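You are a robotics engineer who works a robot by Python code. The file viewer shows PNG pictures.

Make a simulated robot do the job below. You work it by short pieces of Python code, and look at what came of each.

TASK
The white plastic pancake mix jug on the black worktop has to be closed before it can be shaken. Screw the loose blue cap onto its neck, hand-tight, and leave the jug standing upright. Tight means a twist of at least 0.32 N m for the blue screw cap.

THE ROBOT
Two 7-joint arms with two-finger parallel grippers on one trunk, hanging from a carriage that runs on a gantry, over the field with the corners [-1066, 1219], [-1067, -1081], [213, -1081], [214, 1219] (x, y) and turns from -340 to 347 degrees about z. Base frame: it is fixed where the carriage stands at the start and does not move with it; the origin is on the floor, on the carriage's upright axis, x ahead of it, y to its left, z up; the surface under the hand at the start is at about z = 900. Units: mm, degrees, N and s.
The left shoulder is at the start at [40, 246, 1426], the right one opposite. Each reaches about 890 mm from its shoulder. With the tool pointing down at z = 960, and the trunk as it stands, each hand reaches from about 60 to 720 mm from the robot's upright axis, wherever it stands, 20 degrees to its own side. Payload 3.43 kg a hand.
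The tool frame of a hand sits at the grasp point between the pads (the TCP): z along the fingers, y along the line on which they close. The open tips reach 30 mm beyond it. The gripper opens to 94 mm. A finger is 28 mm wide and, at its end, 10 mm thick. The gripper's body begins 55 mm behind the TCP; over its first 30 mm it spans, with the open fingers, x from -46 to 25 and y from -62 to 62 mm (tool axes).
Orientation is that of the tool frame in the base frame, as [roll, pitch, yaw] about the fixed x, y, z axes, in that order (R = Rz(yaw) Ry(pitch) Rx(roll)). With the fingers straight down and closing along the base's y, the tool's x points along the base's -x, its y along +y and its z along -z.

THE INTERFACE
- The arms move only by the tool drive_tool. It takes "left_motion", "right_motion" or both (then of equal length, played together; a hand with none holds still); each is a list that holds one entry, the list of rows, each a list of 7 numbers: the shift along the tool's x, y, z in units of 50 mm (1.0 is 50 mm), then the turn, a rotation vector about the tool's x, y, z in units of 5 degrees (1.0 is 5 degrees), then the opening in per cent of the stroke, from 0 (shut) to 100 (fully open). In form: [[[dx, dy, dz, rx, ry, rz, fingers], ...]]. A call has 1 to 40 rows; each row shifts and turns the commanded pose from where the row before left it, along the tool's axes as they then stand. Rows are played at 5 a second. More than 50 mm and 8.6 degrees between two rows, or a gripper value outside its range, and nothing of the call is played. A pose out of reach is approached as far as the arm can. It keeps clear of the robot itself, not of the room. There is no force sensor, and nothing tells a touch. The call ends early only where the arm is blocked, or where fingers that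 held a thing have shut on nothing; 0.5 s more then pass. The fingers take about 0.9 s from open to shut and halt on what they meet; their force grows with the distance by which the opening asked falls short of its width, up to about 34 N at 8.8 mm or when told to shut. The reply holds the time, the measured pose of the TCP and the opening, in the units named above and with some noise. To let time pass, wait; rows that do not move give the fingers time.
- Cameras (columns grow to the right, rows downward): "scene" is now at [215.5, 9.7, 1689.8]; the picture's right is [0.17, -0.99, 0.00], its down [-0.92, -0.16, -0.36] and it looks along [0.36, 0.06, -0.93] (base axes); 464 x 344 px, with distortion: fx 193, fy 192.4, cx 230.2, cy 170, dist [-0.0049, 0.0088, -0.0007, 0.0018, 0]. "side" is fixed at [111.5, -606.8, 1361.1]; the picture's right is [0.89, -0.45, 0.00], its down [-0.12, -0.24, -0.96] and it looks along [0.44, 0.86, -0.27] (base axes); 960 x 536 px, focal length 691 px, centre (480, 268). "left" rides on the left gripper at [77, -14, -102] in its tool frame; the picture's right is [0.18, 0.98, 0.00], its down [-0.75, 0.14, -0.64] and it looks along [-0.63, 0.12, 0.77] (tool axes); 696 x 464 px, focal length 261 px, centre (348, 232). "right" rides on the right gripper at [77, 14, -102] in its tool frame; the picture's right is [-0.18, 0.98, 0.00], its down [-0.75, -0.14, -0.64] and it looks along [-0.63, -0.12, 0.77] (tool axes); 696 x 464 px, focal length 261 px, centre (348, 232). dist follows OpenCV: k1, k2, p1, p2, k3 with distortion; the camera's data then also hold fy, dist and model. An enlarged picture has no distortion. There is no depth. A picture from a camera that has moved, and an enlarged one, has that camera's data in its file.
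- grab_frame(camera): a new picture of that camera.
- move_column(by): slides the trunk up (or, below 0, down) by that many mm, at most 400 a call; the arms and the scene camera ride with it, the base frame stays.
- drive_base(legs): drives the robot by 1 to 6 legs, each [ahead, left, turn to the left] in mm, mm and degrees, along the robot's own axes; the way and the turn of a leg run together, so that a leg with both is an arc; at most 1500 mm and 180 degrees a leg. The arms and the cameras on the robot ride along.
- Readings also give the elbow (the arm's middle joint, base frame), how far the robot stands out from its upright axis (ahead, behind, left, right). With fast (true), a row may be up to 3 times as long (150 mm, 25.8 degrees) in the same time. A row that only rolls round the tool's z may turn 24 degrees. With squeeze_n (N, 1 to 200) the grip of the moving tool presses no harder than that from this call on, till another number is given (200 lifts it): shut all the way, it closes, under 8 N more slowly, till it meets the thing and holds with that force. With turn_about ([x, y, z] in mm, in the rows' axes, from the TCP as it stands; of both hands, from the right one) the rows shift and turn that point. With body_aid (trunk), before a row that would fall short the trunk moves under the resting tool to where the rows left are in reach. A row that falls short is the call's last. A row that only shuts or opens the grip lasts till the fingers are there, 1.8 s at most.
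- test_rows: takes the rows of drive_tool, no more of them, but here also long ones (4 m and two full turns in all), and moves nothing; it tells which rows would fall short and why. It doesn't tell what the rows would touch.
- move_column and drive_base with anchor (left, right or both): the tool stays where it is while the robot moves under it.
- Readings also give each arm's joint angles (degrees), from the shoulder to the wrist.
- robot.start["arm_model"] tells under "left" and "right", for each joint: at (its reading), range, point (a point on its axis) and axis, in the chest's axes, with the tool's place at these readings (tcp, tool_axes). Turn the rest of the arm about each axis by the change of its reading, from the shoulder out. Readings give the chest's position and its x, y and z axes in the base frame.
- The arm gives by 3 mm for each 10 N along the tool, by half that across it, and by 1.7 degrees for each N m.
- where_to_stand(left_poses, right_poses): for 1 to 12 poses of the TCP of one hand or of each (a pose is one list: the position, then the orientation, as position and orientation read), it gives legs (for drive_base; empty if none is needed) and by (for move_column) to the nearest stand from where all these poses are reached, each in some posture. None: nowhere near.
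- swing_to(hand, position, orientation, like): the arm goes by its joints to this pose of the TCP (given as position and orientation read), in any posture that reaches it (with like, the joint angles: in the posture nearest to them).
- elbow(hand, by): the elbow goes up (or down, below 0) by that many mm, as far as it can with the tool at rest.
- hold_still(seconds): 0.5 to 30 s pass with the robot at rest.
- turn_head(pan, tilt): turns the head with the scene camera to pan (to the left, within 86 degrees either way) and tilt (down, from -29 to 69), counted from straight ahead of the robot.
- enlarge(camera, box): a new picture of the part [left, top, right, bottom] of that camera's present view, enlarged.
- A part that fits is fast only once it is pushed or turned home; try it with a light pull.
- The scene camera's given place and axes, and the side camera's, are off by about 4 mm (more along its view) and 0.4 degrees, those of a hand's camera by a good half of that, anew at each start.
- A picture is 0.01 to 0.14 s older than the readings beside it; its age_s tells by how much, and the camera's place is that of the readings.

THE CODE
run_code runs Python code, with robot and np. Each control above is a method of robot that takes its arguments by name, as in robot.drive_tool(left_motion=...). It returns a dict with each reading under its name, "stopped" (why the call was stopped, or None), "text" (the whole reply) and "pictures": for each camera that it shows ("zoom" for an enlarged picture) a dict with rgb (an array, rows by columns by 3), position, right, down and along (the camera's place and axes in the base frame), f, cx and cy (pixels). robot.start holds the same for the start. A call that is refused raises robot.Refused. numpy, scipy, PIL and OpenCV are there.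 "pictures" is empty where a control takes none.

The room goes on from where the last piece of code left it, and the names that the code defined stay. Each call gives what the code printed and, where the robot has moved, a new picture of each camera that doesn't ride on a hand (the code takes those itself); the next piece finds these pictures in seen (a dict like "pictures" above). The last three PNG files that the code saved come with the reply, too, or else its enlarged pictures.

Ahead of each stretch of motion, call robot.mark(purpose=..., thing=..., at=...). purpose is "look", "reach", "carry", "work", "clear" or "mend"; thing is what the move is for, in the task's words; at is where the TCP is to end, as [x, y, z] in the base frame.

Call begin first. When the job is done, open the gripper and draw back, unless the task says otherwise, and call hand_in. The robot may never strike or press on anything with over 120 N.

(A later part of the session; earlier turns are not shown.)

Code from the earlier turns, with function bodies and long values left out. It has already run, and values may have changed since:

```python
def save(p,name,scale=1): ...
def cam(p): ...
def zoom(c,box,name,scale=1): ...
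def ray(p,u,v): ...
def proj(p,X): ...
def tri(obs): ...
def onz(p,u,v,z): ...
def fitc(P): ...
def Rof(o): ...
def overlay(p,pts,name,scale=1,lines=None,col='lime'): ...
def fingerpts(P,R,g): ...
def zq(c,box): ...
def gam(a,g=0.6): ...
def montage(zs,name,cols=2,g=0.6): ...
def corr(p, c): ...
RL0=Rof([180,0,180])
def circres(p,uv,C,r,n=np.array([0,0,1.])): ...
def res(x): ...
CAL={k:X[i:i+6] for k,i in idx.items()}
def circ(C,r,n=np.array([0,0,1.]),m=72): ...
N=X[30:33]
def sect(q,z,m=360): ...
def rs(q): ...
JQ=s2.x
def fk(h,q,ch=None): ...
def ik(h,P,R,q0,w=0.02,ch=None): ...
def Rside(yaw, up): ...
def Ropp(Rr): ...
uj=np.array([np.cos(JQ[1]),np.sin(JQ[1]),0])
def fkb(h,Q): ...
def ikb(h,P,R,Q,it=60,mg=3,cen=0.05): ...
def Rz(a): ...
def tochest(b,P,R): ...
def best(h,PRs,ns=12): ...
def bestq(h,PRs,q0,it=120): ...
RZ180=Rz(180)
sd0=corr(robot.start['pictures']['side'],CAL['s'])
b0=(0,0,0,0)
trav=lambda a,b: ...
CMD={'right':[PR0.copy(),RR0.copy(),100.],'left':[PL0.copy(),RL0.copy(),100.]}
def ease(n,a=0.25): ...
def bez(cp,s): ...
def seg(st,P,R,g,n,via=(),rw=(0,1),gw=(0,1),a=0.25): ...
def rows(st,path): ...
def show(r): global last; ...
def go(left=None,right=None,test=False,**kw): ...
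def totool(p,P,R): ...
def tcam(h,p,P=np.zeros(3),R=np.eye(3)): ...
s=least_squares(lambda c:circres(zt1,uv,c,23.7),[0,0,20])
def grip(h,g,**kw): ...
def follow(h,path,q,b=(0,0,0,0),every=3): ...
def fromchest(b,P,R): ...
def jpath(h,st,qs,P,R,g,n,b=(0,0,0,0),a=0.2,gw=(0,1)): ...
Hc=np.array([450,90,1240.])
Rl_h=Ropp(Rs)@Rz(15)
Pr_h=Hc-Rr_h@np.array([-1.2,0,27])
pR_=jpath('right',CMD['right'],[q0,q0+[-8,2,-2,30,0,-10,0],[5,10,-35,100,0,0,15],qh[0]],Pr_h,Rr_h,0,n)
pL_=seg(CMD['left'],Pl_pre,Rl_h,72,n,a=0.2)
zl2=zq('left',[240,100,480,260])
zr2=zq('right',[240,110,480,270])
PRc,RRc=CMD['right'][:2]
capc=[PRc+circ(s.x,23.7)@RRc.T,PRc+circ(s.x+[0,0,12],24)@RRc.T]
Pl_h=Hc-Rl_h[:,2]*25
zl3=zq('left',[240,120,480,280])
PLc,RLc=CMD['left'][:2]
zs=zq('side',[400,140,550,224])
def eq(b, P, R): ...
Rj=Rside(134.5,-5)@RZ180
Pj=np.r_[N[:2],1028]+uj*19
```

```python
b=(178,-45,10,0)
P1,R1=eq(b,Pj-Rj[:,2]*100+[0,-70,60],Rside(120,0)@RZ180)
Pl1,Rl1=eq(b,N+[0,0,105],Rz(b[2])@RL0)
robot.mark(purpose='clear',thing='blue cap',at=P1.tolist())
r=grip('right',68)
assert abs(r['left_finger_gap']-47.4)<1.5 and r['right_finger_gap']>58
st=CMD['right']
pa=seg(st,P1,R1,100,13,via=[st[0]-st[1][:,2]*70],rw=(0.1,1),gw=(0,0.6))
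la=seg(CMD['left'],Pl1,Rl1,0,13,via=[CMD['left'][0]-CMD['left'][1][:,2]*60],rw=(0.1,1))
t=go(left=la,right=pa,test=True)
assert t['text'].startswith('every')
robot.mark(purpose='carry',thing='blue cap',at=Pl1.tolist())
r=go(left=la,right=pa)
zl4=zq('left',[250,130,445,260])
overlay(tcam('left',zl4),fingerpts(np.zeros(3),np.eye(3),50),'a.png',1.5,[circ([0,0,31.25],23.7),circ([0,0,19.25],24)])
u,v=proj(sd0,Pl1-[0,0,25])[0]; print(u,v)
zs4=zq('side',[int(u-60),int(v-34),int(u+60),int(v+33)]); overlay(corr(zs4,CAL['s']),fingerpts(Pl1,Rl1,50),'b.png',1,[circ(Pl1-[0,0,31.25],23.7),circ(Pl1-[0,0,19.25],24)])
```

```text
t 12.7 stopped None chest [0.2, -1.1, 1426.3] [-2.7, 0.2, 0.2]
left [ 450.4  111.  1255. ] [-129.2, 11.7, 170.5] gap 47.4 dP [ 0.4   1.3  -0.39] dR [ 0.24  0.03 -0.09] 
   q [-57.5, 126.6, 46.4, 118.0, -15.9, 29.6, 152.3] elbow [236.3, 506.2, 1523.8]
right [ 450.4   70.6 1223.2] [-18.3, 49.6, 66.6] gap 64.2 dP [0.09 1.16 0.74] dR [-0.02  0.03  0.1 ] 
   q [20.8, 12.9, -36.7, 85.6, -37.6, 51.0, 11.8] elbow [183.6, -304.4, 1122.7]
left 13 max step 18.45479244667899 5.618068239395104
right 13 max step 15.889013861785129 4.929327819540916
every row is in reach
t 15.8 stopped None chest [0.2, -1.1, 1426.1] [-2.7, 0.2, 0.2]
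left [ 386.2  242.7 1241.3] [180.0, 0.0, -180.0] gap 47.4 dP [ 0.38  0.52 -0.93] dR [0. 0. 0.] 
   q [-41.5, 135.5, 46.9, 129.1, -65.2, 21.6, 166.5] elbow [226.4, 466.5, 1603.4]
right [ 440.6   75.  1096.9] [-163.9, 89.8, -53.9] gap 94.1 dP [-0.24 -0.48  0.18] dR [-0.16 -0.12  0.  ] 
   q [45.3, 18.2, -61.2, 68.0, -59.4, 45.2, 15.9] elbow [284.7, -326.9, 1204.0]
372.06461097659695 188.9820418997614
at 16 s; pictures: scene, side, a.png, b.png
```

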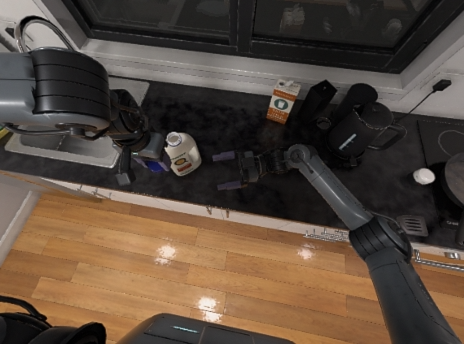

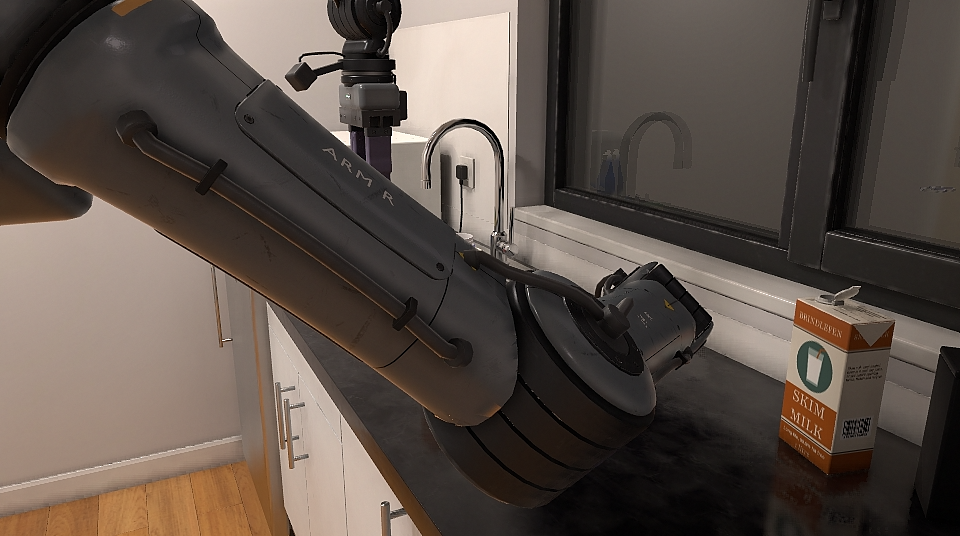

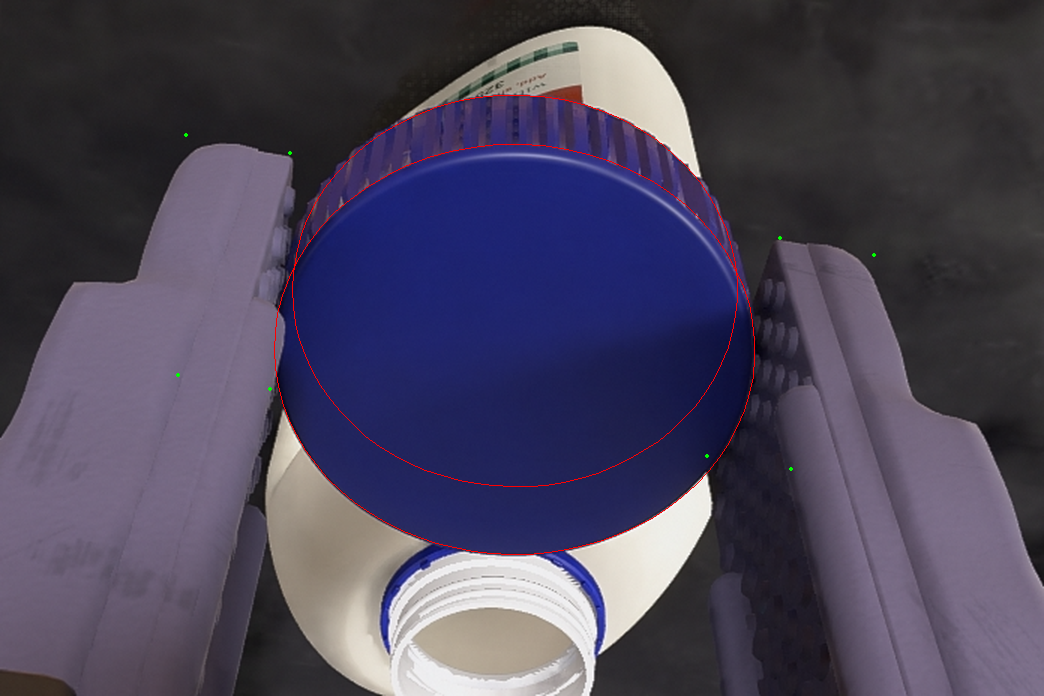

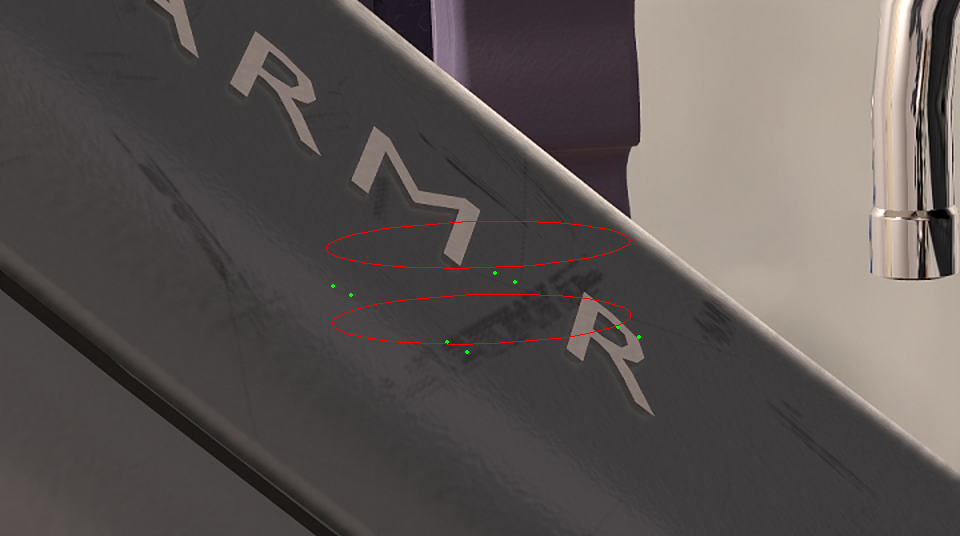

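```python
zn4=zq('left',[280,210,400,290]); cmd4=[np.copy(x) for x in CMD['left']]; read4=np.array(last['left_position'])
prev={h:(np.array(last[h+'_position']),Rof(last[h+'_orientation'])) for h in CMD}
robot.mark(purpose='carry',thing='blue cap',at=(N+[0,0,105]).tolist())
r=robot.drive_base(legs=[[174,-57,10]]); print(r['text'])
```

```text
t: 17.5
left_position: [517.7, 264.5, 1242.6]
left_orientation: [179.9, 0.0, -170.0]
left_finger_gap: 47.4
left_joint angles: [-41.5, 135.4, 46.8, 129.2, -65.2, 21.6, 166.5]
left_elbow: [321.1, 458.5, 1602.7]
right_position: [600.2, 108.8, 1097.8]
right_orientation: [-159.7, 89.9, -39.6]
right_finger_gap: 94.1
right_joint angles: [45.2, 18.4, -61.0, 68.2, -59.4, 45.1, 16.0]
right_elbow: [517.2, -313.9, 1201.3]
trunk travel left (down, up): [-579.0, 202.0]
robot x, y, heading: [180.1, -43.8, 10.3]
stands out: [564.0, 94.0, 549.0, 411.0]
chest position: [178.1, -42.3, 1426.4]
chest axes: [[0.9846, 0.1746, 0.0001], [-0.1746, 0.9846, 0.0], [-0.0001, 0.0, 1.0]]
head pan, tilt: [9.9, 68.8]
at 18 s; pictures: scene, side, 064_zoom.png
```

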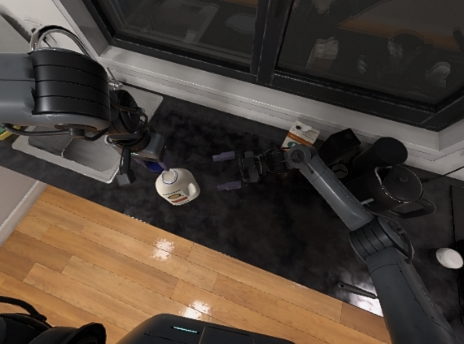

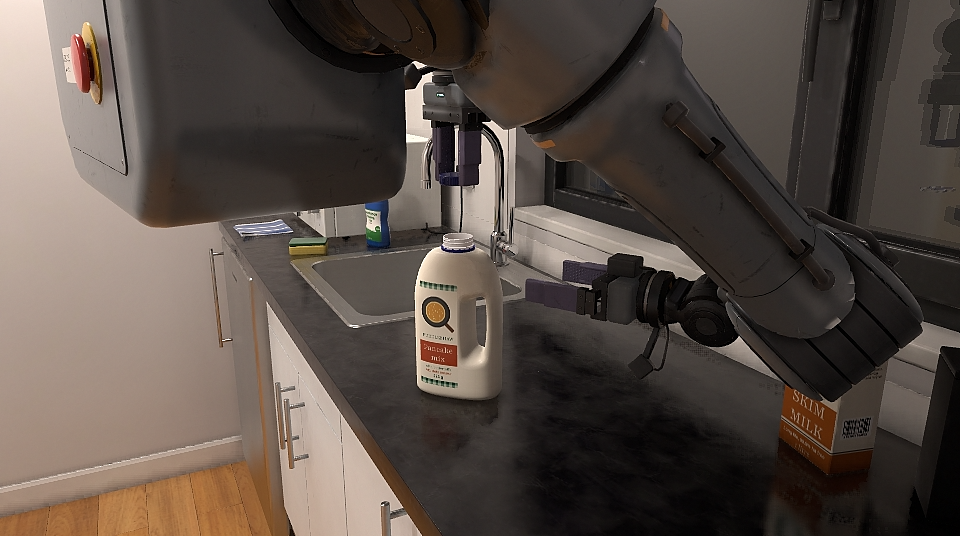

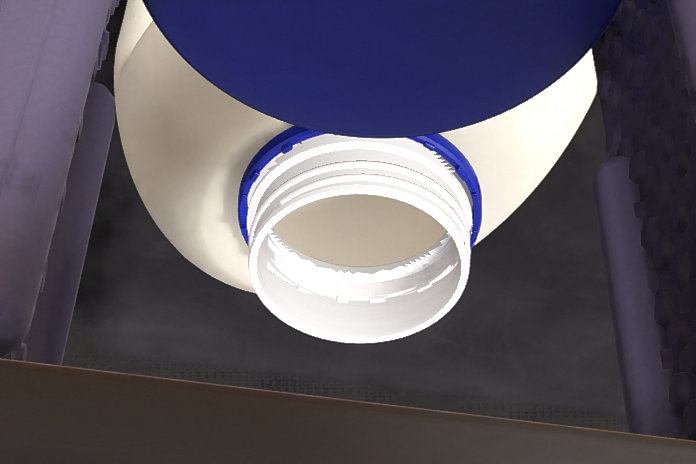

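```python
b1=(179.2,-41.8,10.03,0)
for h in CMD:
    CMD[h][0],CMD[h][1]=fromchest(b1,CMD[h][0],CMD[h][1])
show(r)
def capcirc(P,R): return [P+circ([0,0,31.25],23.7)@R.T,P+circ([0,0,19.25],24)@R.T]
def neckcirc(N): return [circ(N,20.38),circ(N-[0,0,15],24.3)]
pr=robot.grab_frame(camera='right')['pictures']['right']
overlay(tcam('right',pr,*CMD['right'][:2]),None,'a.png',1.5,[sect(JQ,z) for z in (905,950,1000,1050)]+neckcirc(N))
zl5=zq('left',[270,85,450,205]); cmd5=[np.copy(x) for x in CMD['left']]
overlay(tcam('left',zl5,*CMD['left'][:2]),None,'b.png',1.5,neckcirc(N)+capcirc(*CMD['left'][:2]))
zs5=zq('side',[360,155,560,267]); overlay(corr(zs5,CAL['s']),fingerpts(*CMD['left'][:2],50),'c.png',1.3,neckcirc(N)+capcirc(*CMD['left'][:2]))
```

```text
t 17.5 stopped None chest [178.1, -42.3, 1426.4] [180.1, -43.8, 10.3]
left [ 517.7  264.5 1242.6] [179.9, 0.0, -170.0] gap 47.4 dP [    0.75     0.63 -1425.63] dR [ 0.1   0.02 -0.03] 
   q [-41.5, 135.4, 46.8, 129.2, -65.2, 21.6, 166.5] elbow [321.1, 458.5, 1602.7]
right [ 600.2  108.8 1097.8] [-159.7, 89.9, -39.6] gap 94.1 dP [    0.04    -0.5  -1424.92] dR [-0.06 -0.08  0.07] 
   q [45.2, 18.4, -61.0, 68.2, -59.4, 45.1, 16.0] elbow [517.2, -313.9, 1201.3]
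at 18 s; pictures: a.png, b.png, c.png
```

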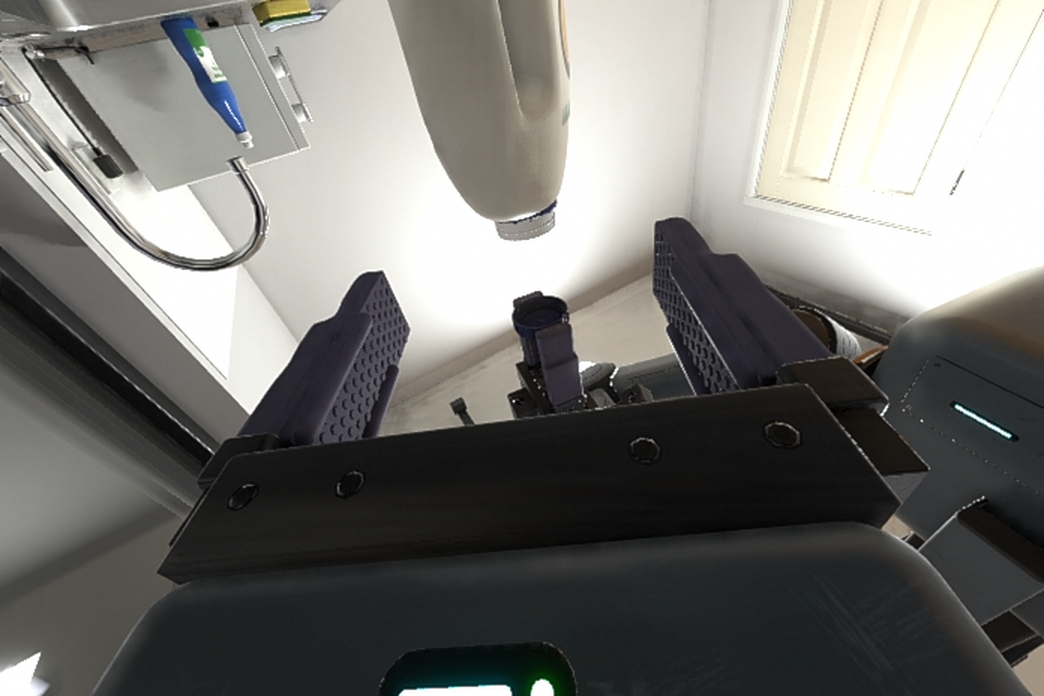

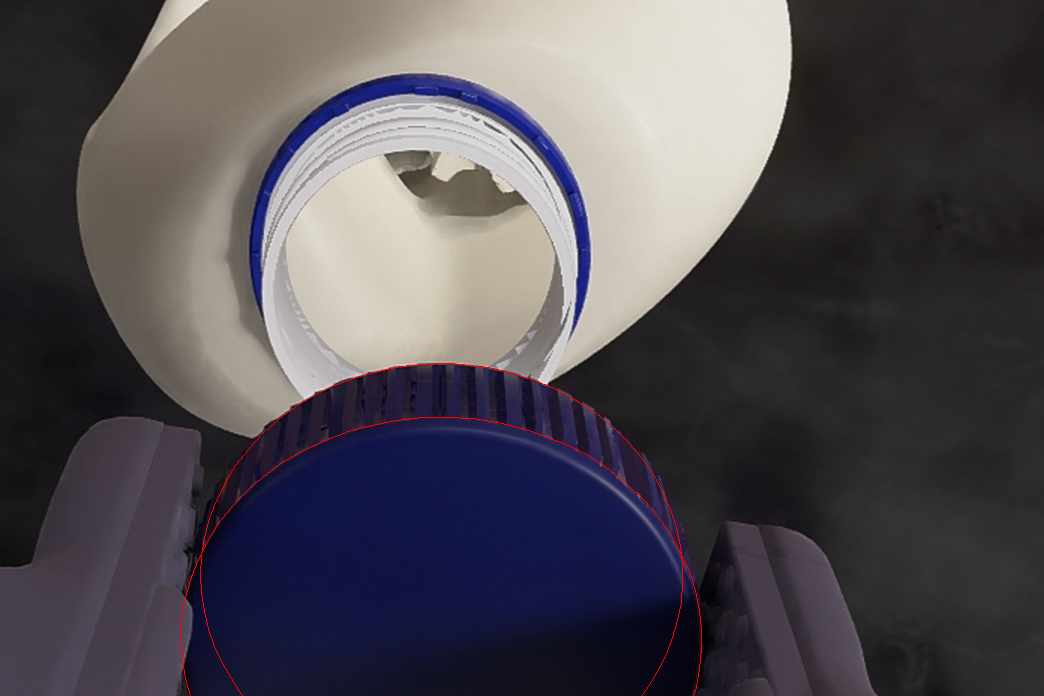

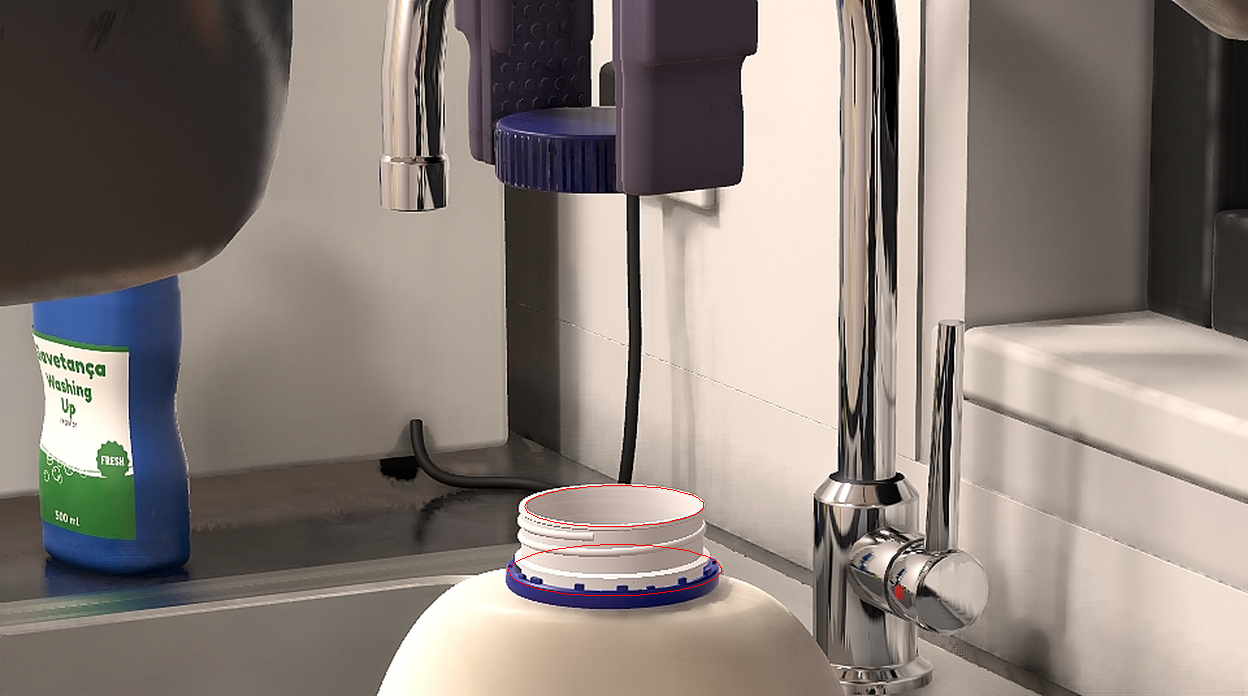

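```python
for h in CMD: CMD[h][0]=CMD[h][0]-[0,0,1426]
show(r); cmd5=[np.copy(x) for x in CMD['left']]
zr5=zq('right',[160,0,520,240])
overlay(tcam('right',zr5,*CMD['right'][:2]),None,'a.png',1.5,[sect(JQ,z) for z in (1025,1050)]+neckcirc(N)+capcirc(*CMD['left'][:2]))
overlay(tcam('left',zl5,*CMD['left'][:2]),None,'b.png',1.5,neckcirc(N)+capcirc(*CMD['left'][:2])+[sect(JQ,1060)])
overlay(corr(zs5,CAL['s']),fingerpts(*CMD['left'][:2],50),'c.png',1.3,neckcirc(N)+capcirc(*CMD['left'][:2]))
```

```text
t 17.5 stopped None chest [178.1, -42.3, 1426.4] [180.1, -43.8, 10.3]
left [ 517.7  264.5 1242.6] [179.9, 0.0, -170.0] gap 47.4 dP [0.75 0.63 0.37] dR [ 0.1   0.02 -0.03] 
   q [-41.5, 135.4, 46.8, 129.2, -65.2, 21.6, 166.5] elbow [321.1, 458.5, 1602.7]
right [ 600.2  108.8 1097.8] [-159.7, 89.9, -39.6] gap 94.1 dP [ 0.04 -0.5   1.08] dR [-0.06 -0.08  0.07] 
   q [45.2, 18.4, -61.0, 68.2, -59.4, 45.1, 16.0] elbow [517.2, -313.9, 1201.3]
at 18 s; pictures: a.png, b.png, c.png
```

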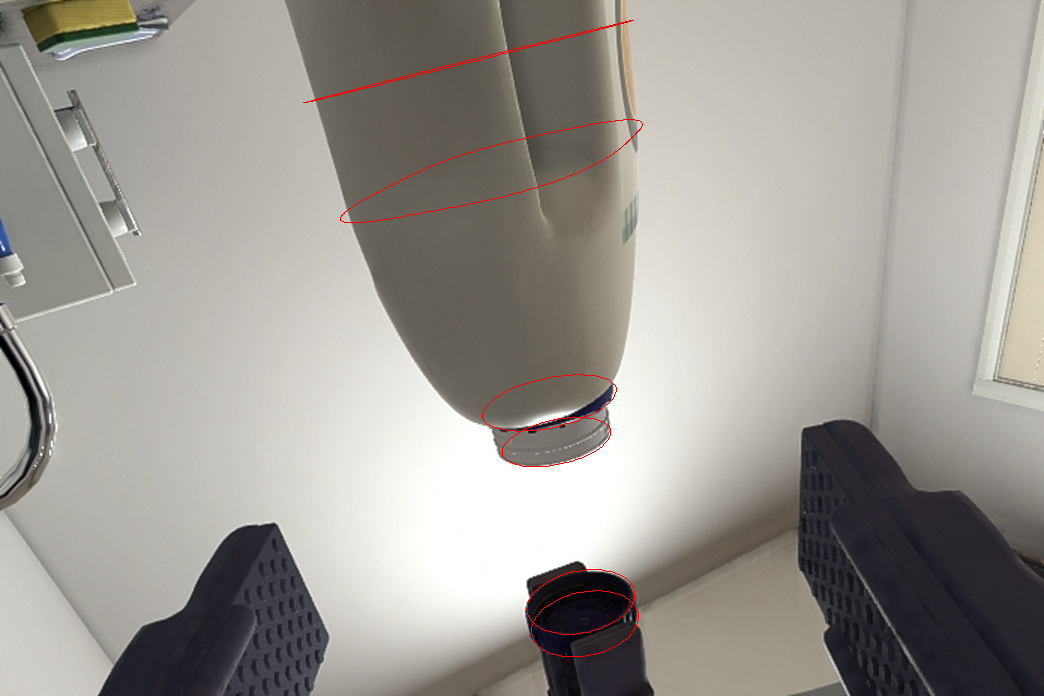

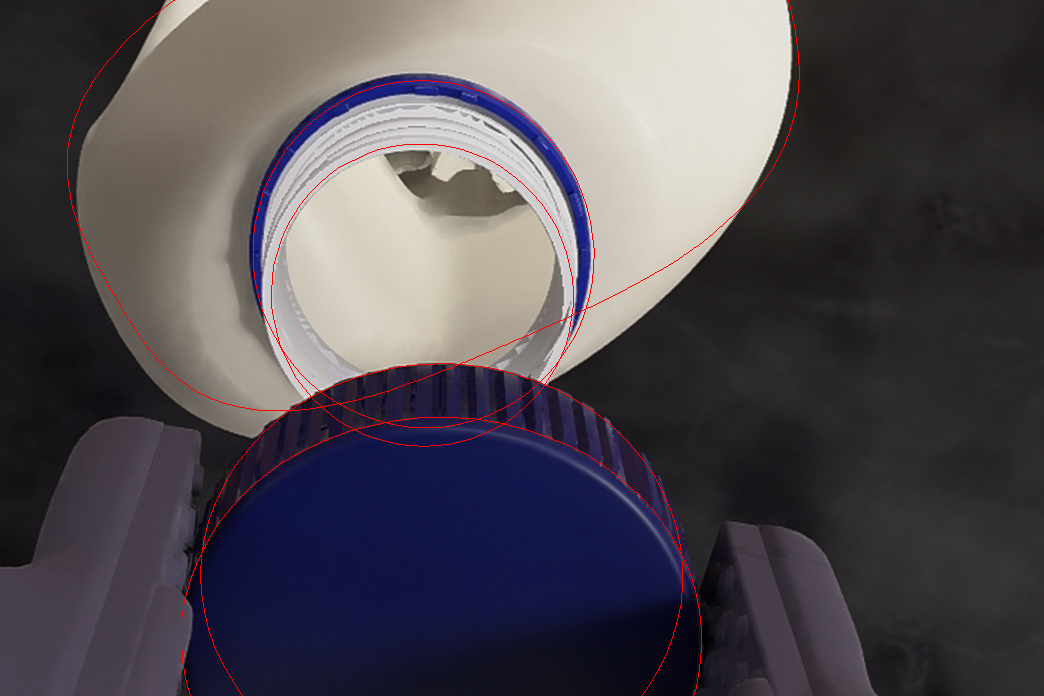

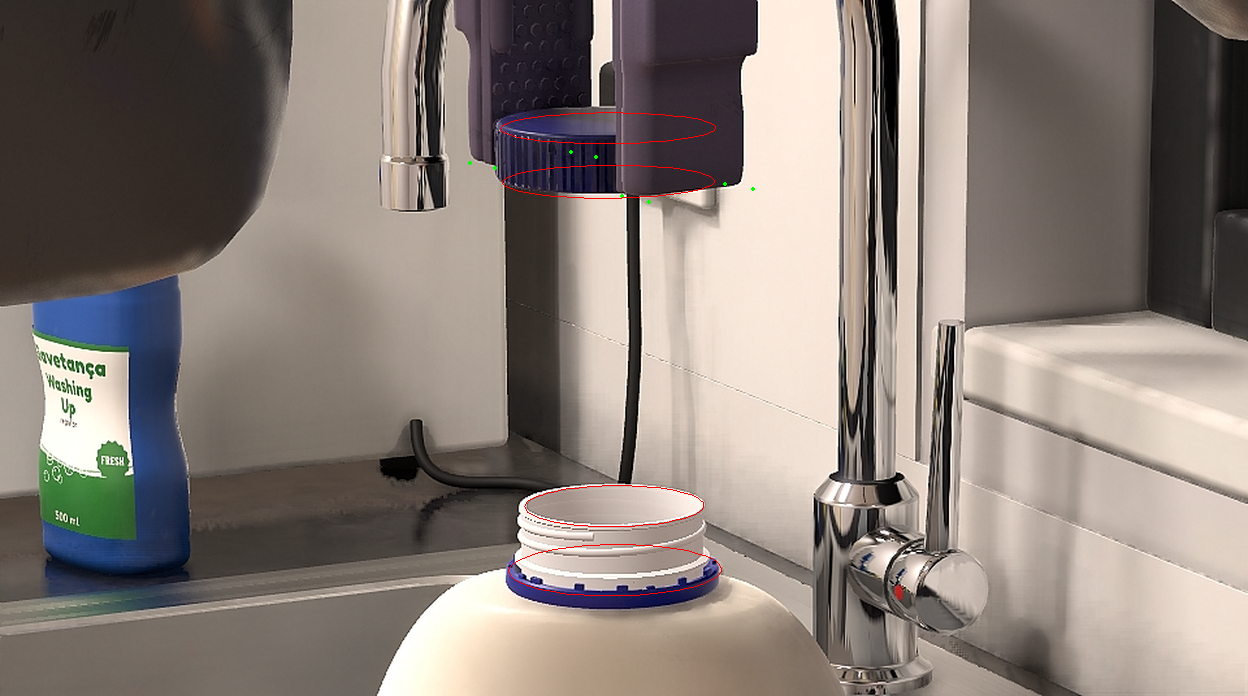

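```python
vj=np.array([-uj[1],uj[0],0])
Pj=np.r_[N[:2],1028]+uj*19+vj*0.5
pj=seg(CMD['right'],Pj,Rj,100,14,via=[Pj-Rj[:,2]*120,Pj-Rj[:,2]*85,Pj-Rj[:,2]*45],rw=(0,0.5),a=0.3)
go(right=pj,test=True)
S_=sect(JQ,0)[:,:2]
hp=np.array([[x,sy*47,z] for x in(-14,14) for sy in(-1,1) for z in np.linspace(-55,30,10)]+[[x,y,-55] for x in(-25,25) for y in(-20,0,20)]+[[-46,0,-58],[77,14,-88]])
for P,R,g in pj:
    W=P+hp@R.T; d=np.linalg.norm(W[:,None,:2]-S_[None],axis=2).min(1); print(P.round(0),round(d[:40].min(),1),round(d[40:].min(),1))
follow('right',pj,last['right_joint angles'],b=b1)
```

```text
right 14 max step 18.50565989771778 2.78859317353751
every row is in reach
[ 601.  113. 1093.] 83.3 160.9
[ 603.  122. 1083.] 76.8 153.3
[ 603.  136. 1070.] 67.3 142.4
[ 602.  150. 1058.] 56.1 129.8
[ 598.  163. 1050.] 44.7 116.7
[ 592.  175. 1043.] 33.4 103.5
[ 585.  187. 1039.] 22.8 89.7
[ 577.  198. 1036.] 16.4 75.9
[ 567.  208. 1033.] 12.0 61.6
[ 557.  219. 1032.] 9.1 46.7
[ 547.  230. 1030.] 8.2 31.9
[ 538.  239. 1029.] 8.1 19.2
[ 532.  245. 1028.] 8.1 10.6
[ 530.  247. 1028.] 8.1 7.6
0 [ 601.  113. 1093.] [-0.51  0.86 -0.  ] [ 46.  17. -63.  66. -59.  46.  15.] [0.] [ 290. -320. 1207.] [ 509.  -99. 1093.]
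3 [ 602.  150. 1058.] [-0.6   0.8  -0.04] [ 57.   5. -81.  44. -59.  61.   8.] [0.] [ 327. -244. 1243.] [ 535.  -55. 1066.]
6 [ 585.  187. 1039.] [-0.7   0.71 -0.09] [  62.   -9. -102.   27.  -47.   78.   16.] [0.] [ 328. -162. 1265.] [ 547.   -2. 1055.]
9 [ 557.  219. 1032.] [-0.7   0.71 -0.09] [  60.  -12. -100.   28.  -43.   73.   18.] [0.] [ 318. -146. 1257.] [ 525.   35. 1048.]
12 [ 532.  245. 1028.] [-0.7   0.71 -0.09] [ 58. -14. -99.  29. -41.  69.  20.] [0.] [ 310. -135. 1251.] [ 504.   65. 1045.]
13 [ 530.  247. 1028.] [-0.7   0.71 -0.09] [ 58. -14. -99.  30. -40.  69.  21.] [0.] [ 310. -135. 1251.] [ 503.   68. 1045.]
at 18 s; pictures: scene, side
```

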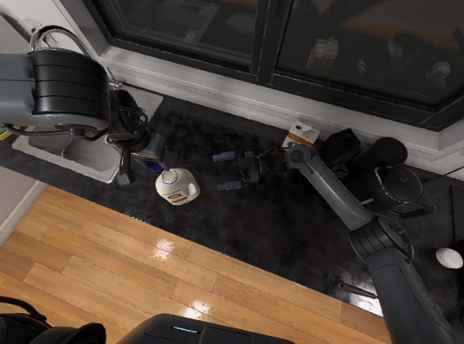

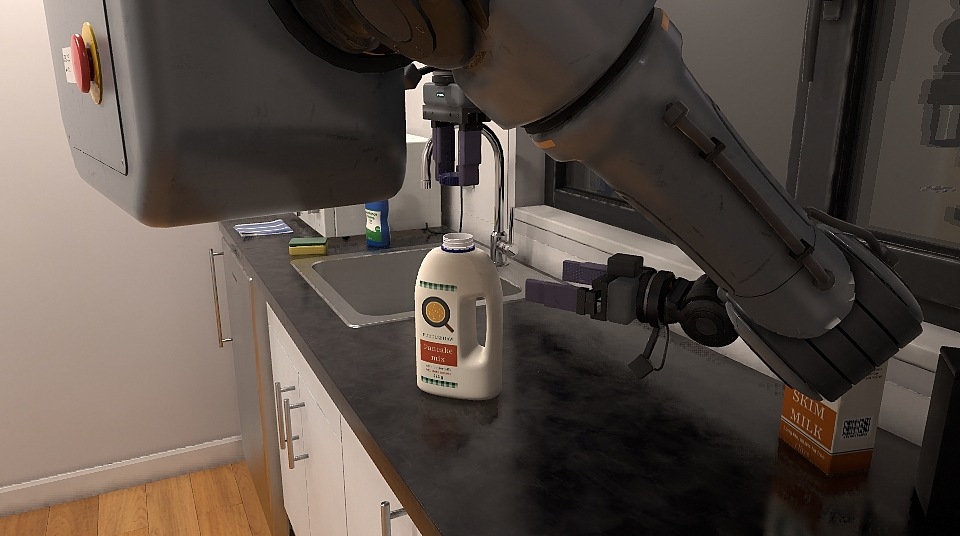

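```python
robot.mark(purpose='reach',thing='pancake mix jug',at=Pj.tolist())
r=go(right=pj)
pl=zq('left',[170,20,500,240]); overlay(tcam('left',pl,*CMD['left'][:2]),fingerpts(*CMD['right'][:2],96),'a.png',1.5,neckcirc(N)+[sect(JQ,1028)])
zs=zq('side',[380,215,680,383]); overlay(corr(zs,CAL['s']),fingerpts(*CMD['right'][:2],96),'b.png',1,neckcirc(N))
zz=zq('scene',[135,150,235,225]); overlay(corr(zz,CAL['c']),fingerpts(*CMD['right'][:2],96),'c.png',2,neckcirc(N))
```

```text
t 20.8 stopped None chest [178.5, -43.1, 1426.8] [180.6, -43.9, 10.3]
left [ 518.   264.4 1242.5] [179.9, 0.0, -170.0] gap 47.4 dP [1.05 0.53 0.27] dR [ 0.1   0.02 -0.03] 
   q [-41.6, 135.4, 46.8, 129.2, -65.1, 21.5, 166.5] elbow [320.0, 459.2, 1606.0]
right [ 530.2  247.  1028.1] [-178.9, 85.1, -44.3] gap 94.1 dP [ 0.63 -0.28  0.1 ] dR [0.14 0.   0.1 ] 
   q [57.8, -13.2, -99.2, 30.6, -38.6, 68.9, 22.6] elbow [510.2, -123.5, 1248.6]
at 21 s; pictures: scene, side, a.png, b.png, c.png
```

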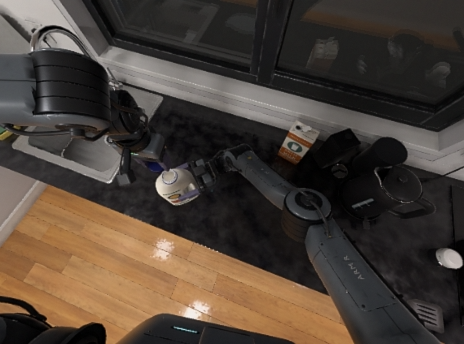

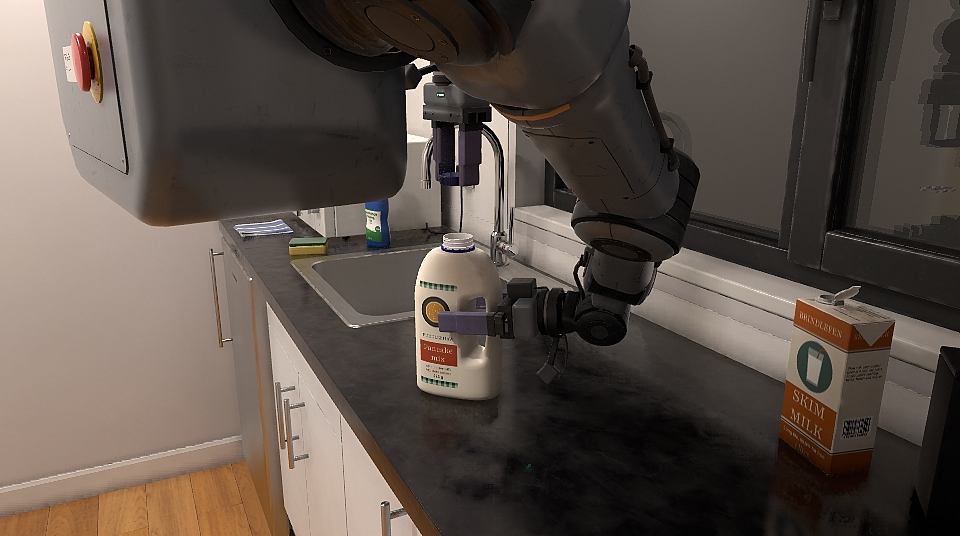

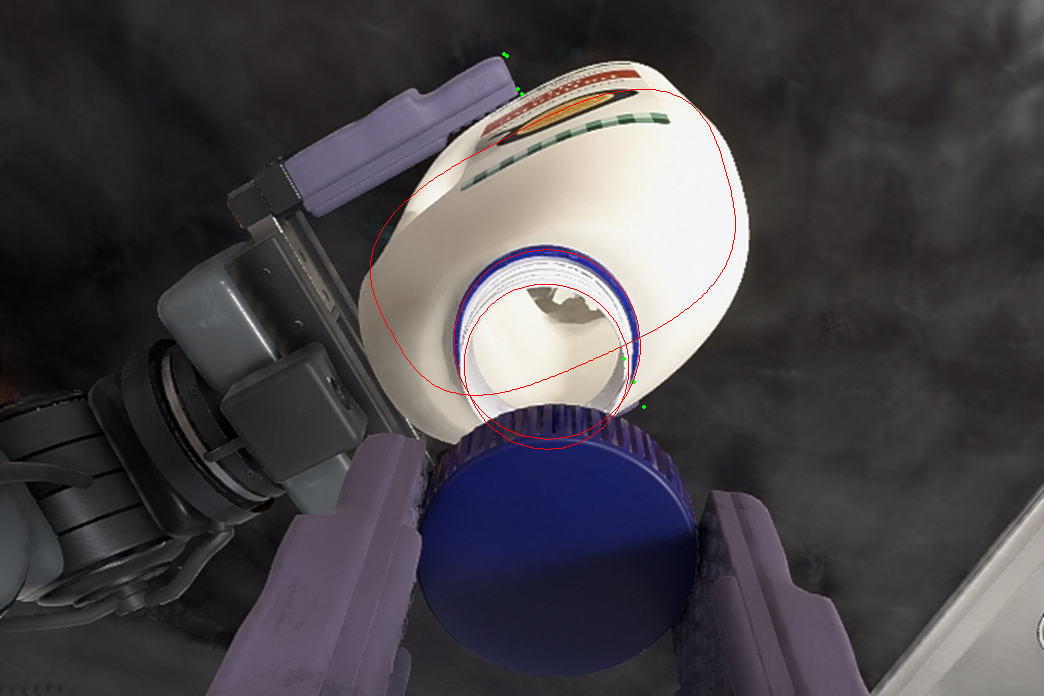

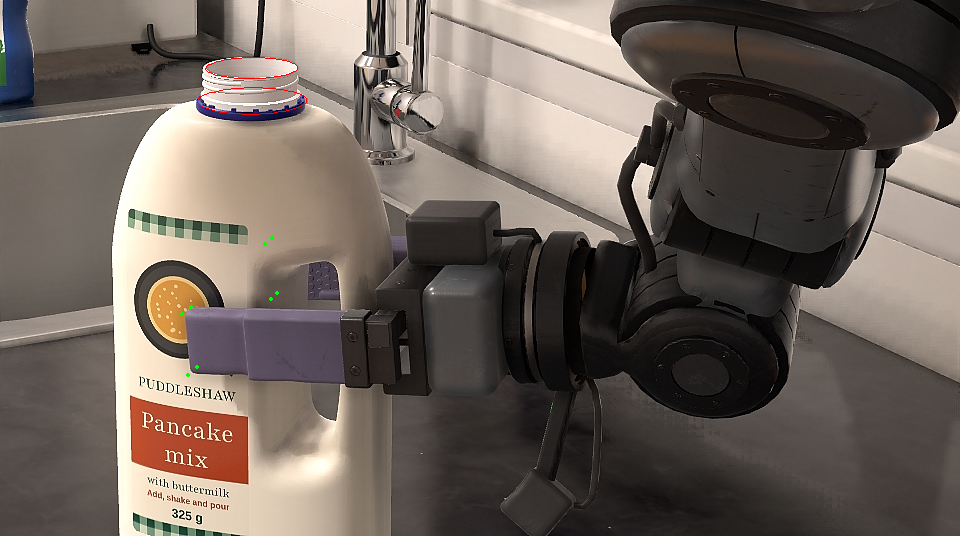

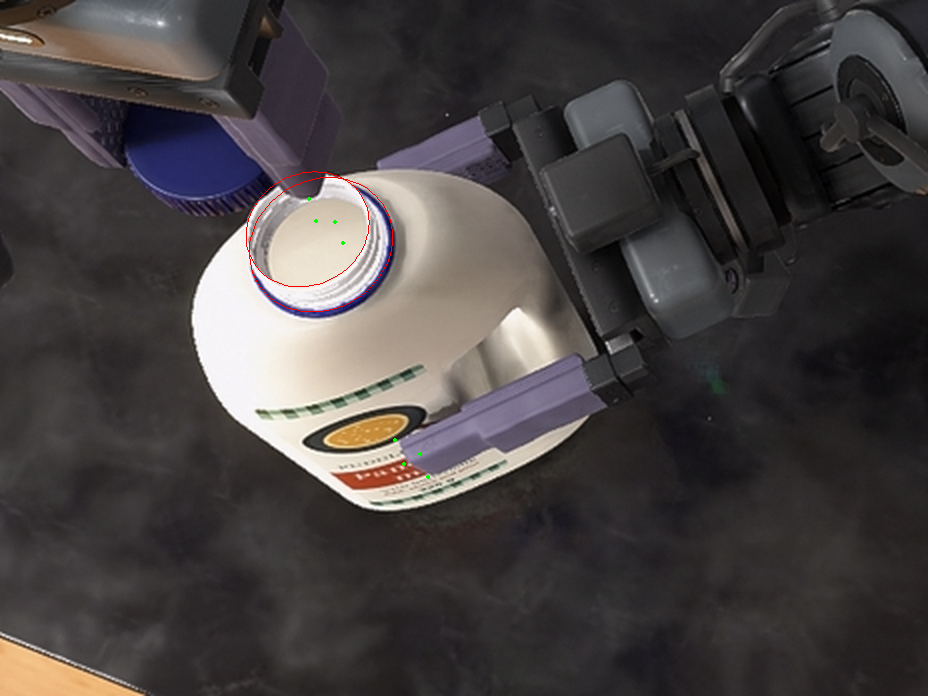

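```python
r=grip('right',0,squeeze_n=25)
zl6=zq('left',[270,85,450,205])
overlay(tcam('left',zl6,*CMD['left'][:2]),None,'a.png',1.5,neckcirc(N)+capcirc(*CMD['left'][:2]))
zs6=zq('side',[398,215,518,282]); overlay(corr(zs6,CAL['s']),None,'b.png',1,neckcirc(N))
```

```text
t 22.5 stopped None chest [178.4, -43.1, 1426.8] [180.6, -43.9, 10.3]
left [ 518.   264.5 1242.5] [179.9, 0.0, -170.0] gap 47.4 dP [1.05 0.63 0.27] dR [ 0.1   0.02 -0.03] 
   q [-41.6, 135.4, 46.8, 129.2, -65.1, 21.5, 166.5] elbow [320.0, 459.2, 1606.0]
right [ 530.2  247.1 1028.2] [-178.7, 85.1, -44.2] gap 72.9 dP [ 0.63 -0.18  0.2 ] dR [ 0.15 -0.01  0.  ] 
   q [57.8, -13.2, -99.2, 30.6, -38.7, 68.9, 22.6] elbow [510.2, -123.5, 1248.6]
at 23 s; pictures: scene, side, a.png, b.png
```

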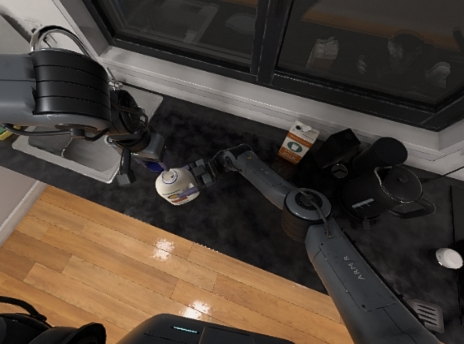

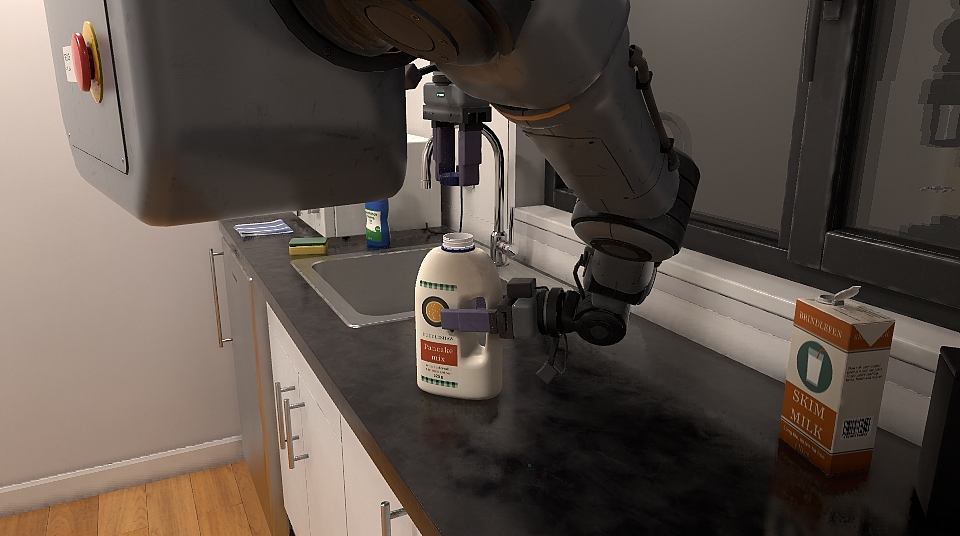

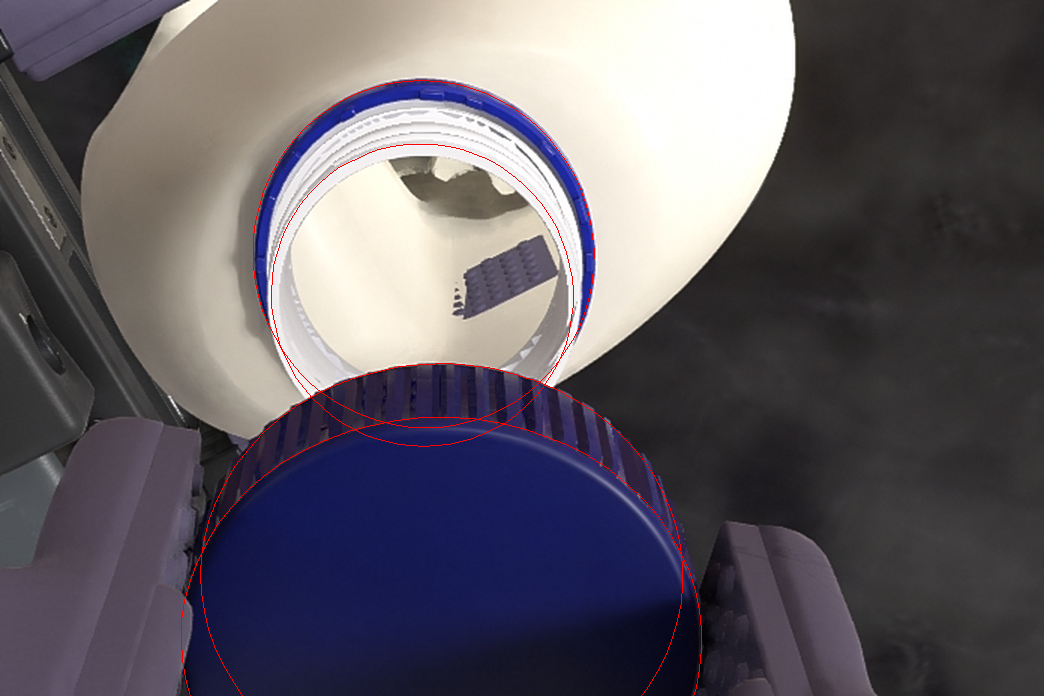

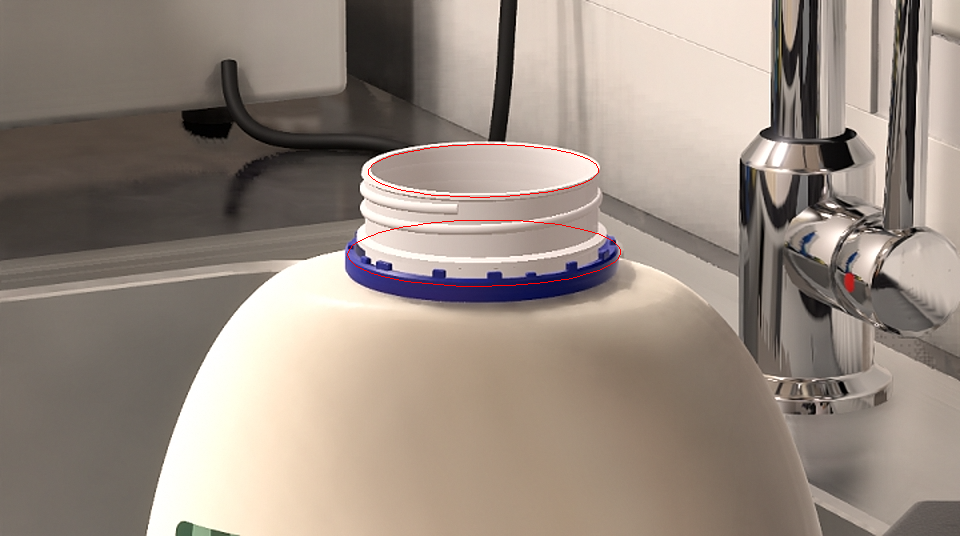

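```python
T=np.array([N[0]+0.9,N[1]+0.5,1171.5]); RL1=CMD['left'][1].copy()
robot.mark(purpose='carry',thing='blue cap',at=[T[0],T[1],1159.0])
r=go(left=seg(CMD['left'],T,RL1,0,7,via=[[T[0],T[1],1205]],a=0.4))
def look(tag=''):
    global zl,zs,zz
    zl=zq('left',[255,115,435,235]); overlay(tcam('left',zl,*CMD['left'][:2]),None,'a.png',1.5,[circ(np.r_[T[:2],N[2]-1.2-18],24.4)]+capcirc(*CMD['left'][:2])[1:])
    zs=zq('side',[398,200,518,267]); overlay(corr(zs,CAL['s']),None,'b.png',1,capcirc(CMD['left'][0]+[0,0,1.2],CMD['left'][1])[:1])
    zz=zq('scene',[135,150,212,208]); overlay(zz,None,'c.png',2)
look()
```

```text
t 24.2 stopped None chest [178.4, -43.1, 1426.8] [180.6, -43.9, 10.3]
left [ 515.1  261.7 1171.8] [179.9, 0.0, -170.0] gap 47.4 dP [-1.71  0.7   0.3 ] dR [ 0.1   0.02 -0.03] 
   q [-50.8, 137.5, 43.0, 128.6, -59.0, 11.1, 167.3] elbow [355.5, 455.6, 1576.9]
right [ 530.1  247.1 1028.1] [-178.6, 85.1, -44.1] gap 72.9 dP [ 0.53 -0.18  0.1 ] dR [ 0.16 -0.01  0.01] 
   q [57.8, -13.2, -99.1, 30.6, -38.6, 69.0, 22.6] elbow [510.2, -123.5, 1248.6]
at 24 s; pictures: scene, side, a.png, b.png, c.png
```

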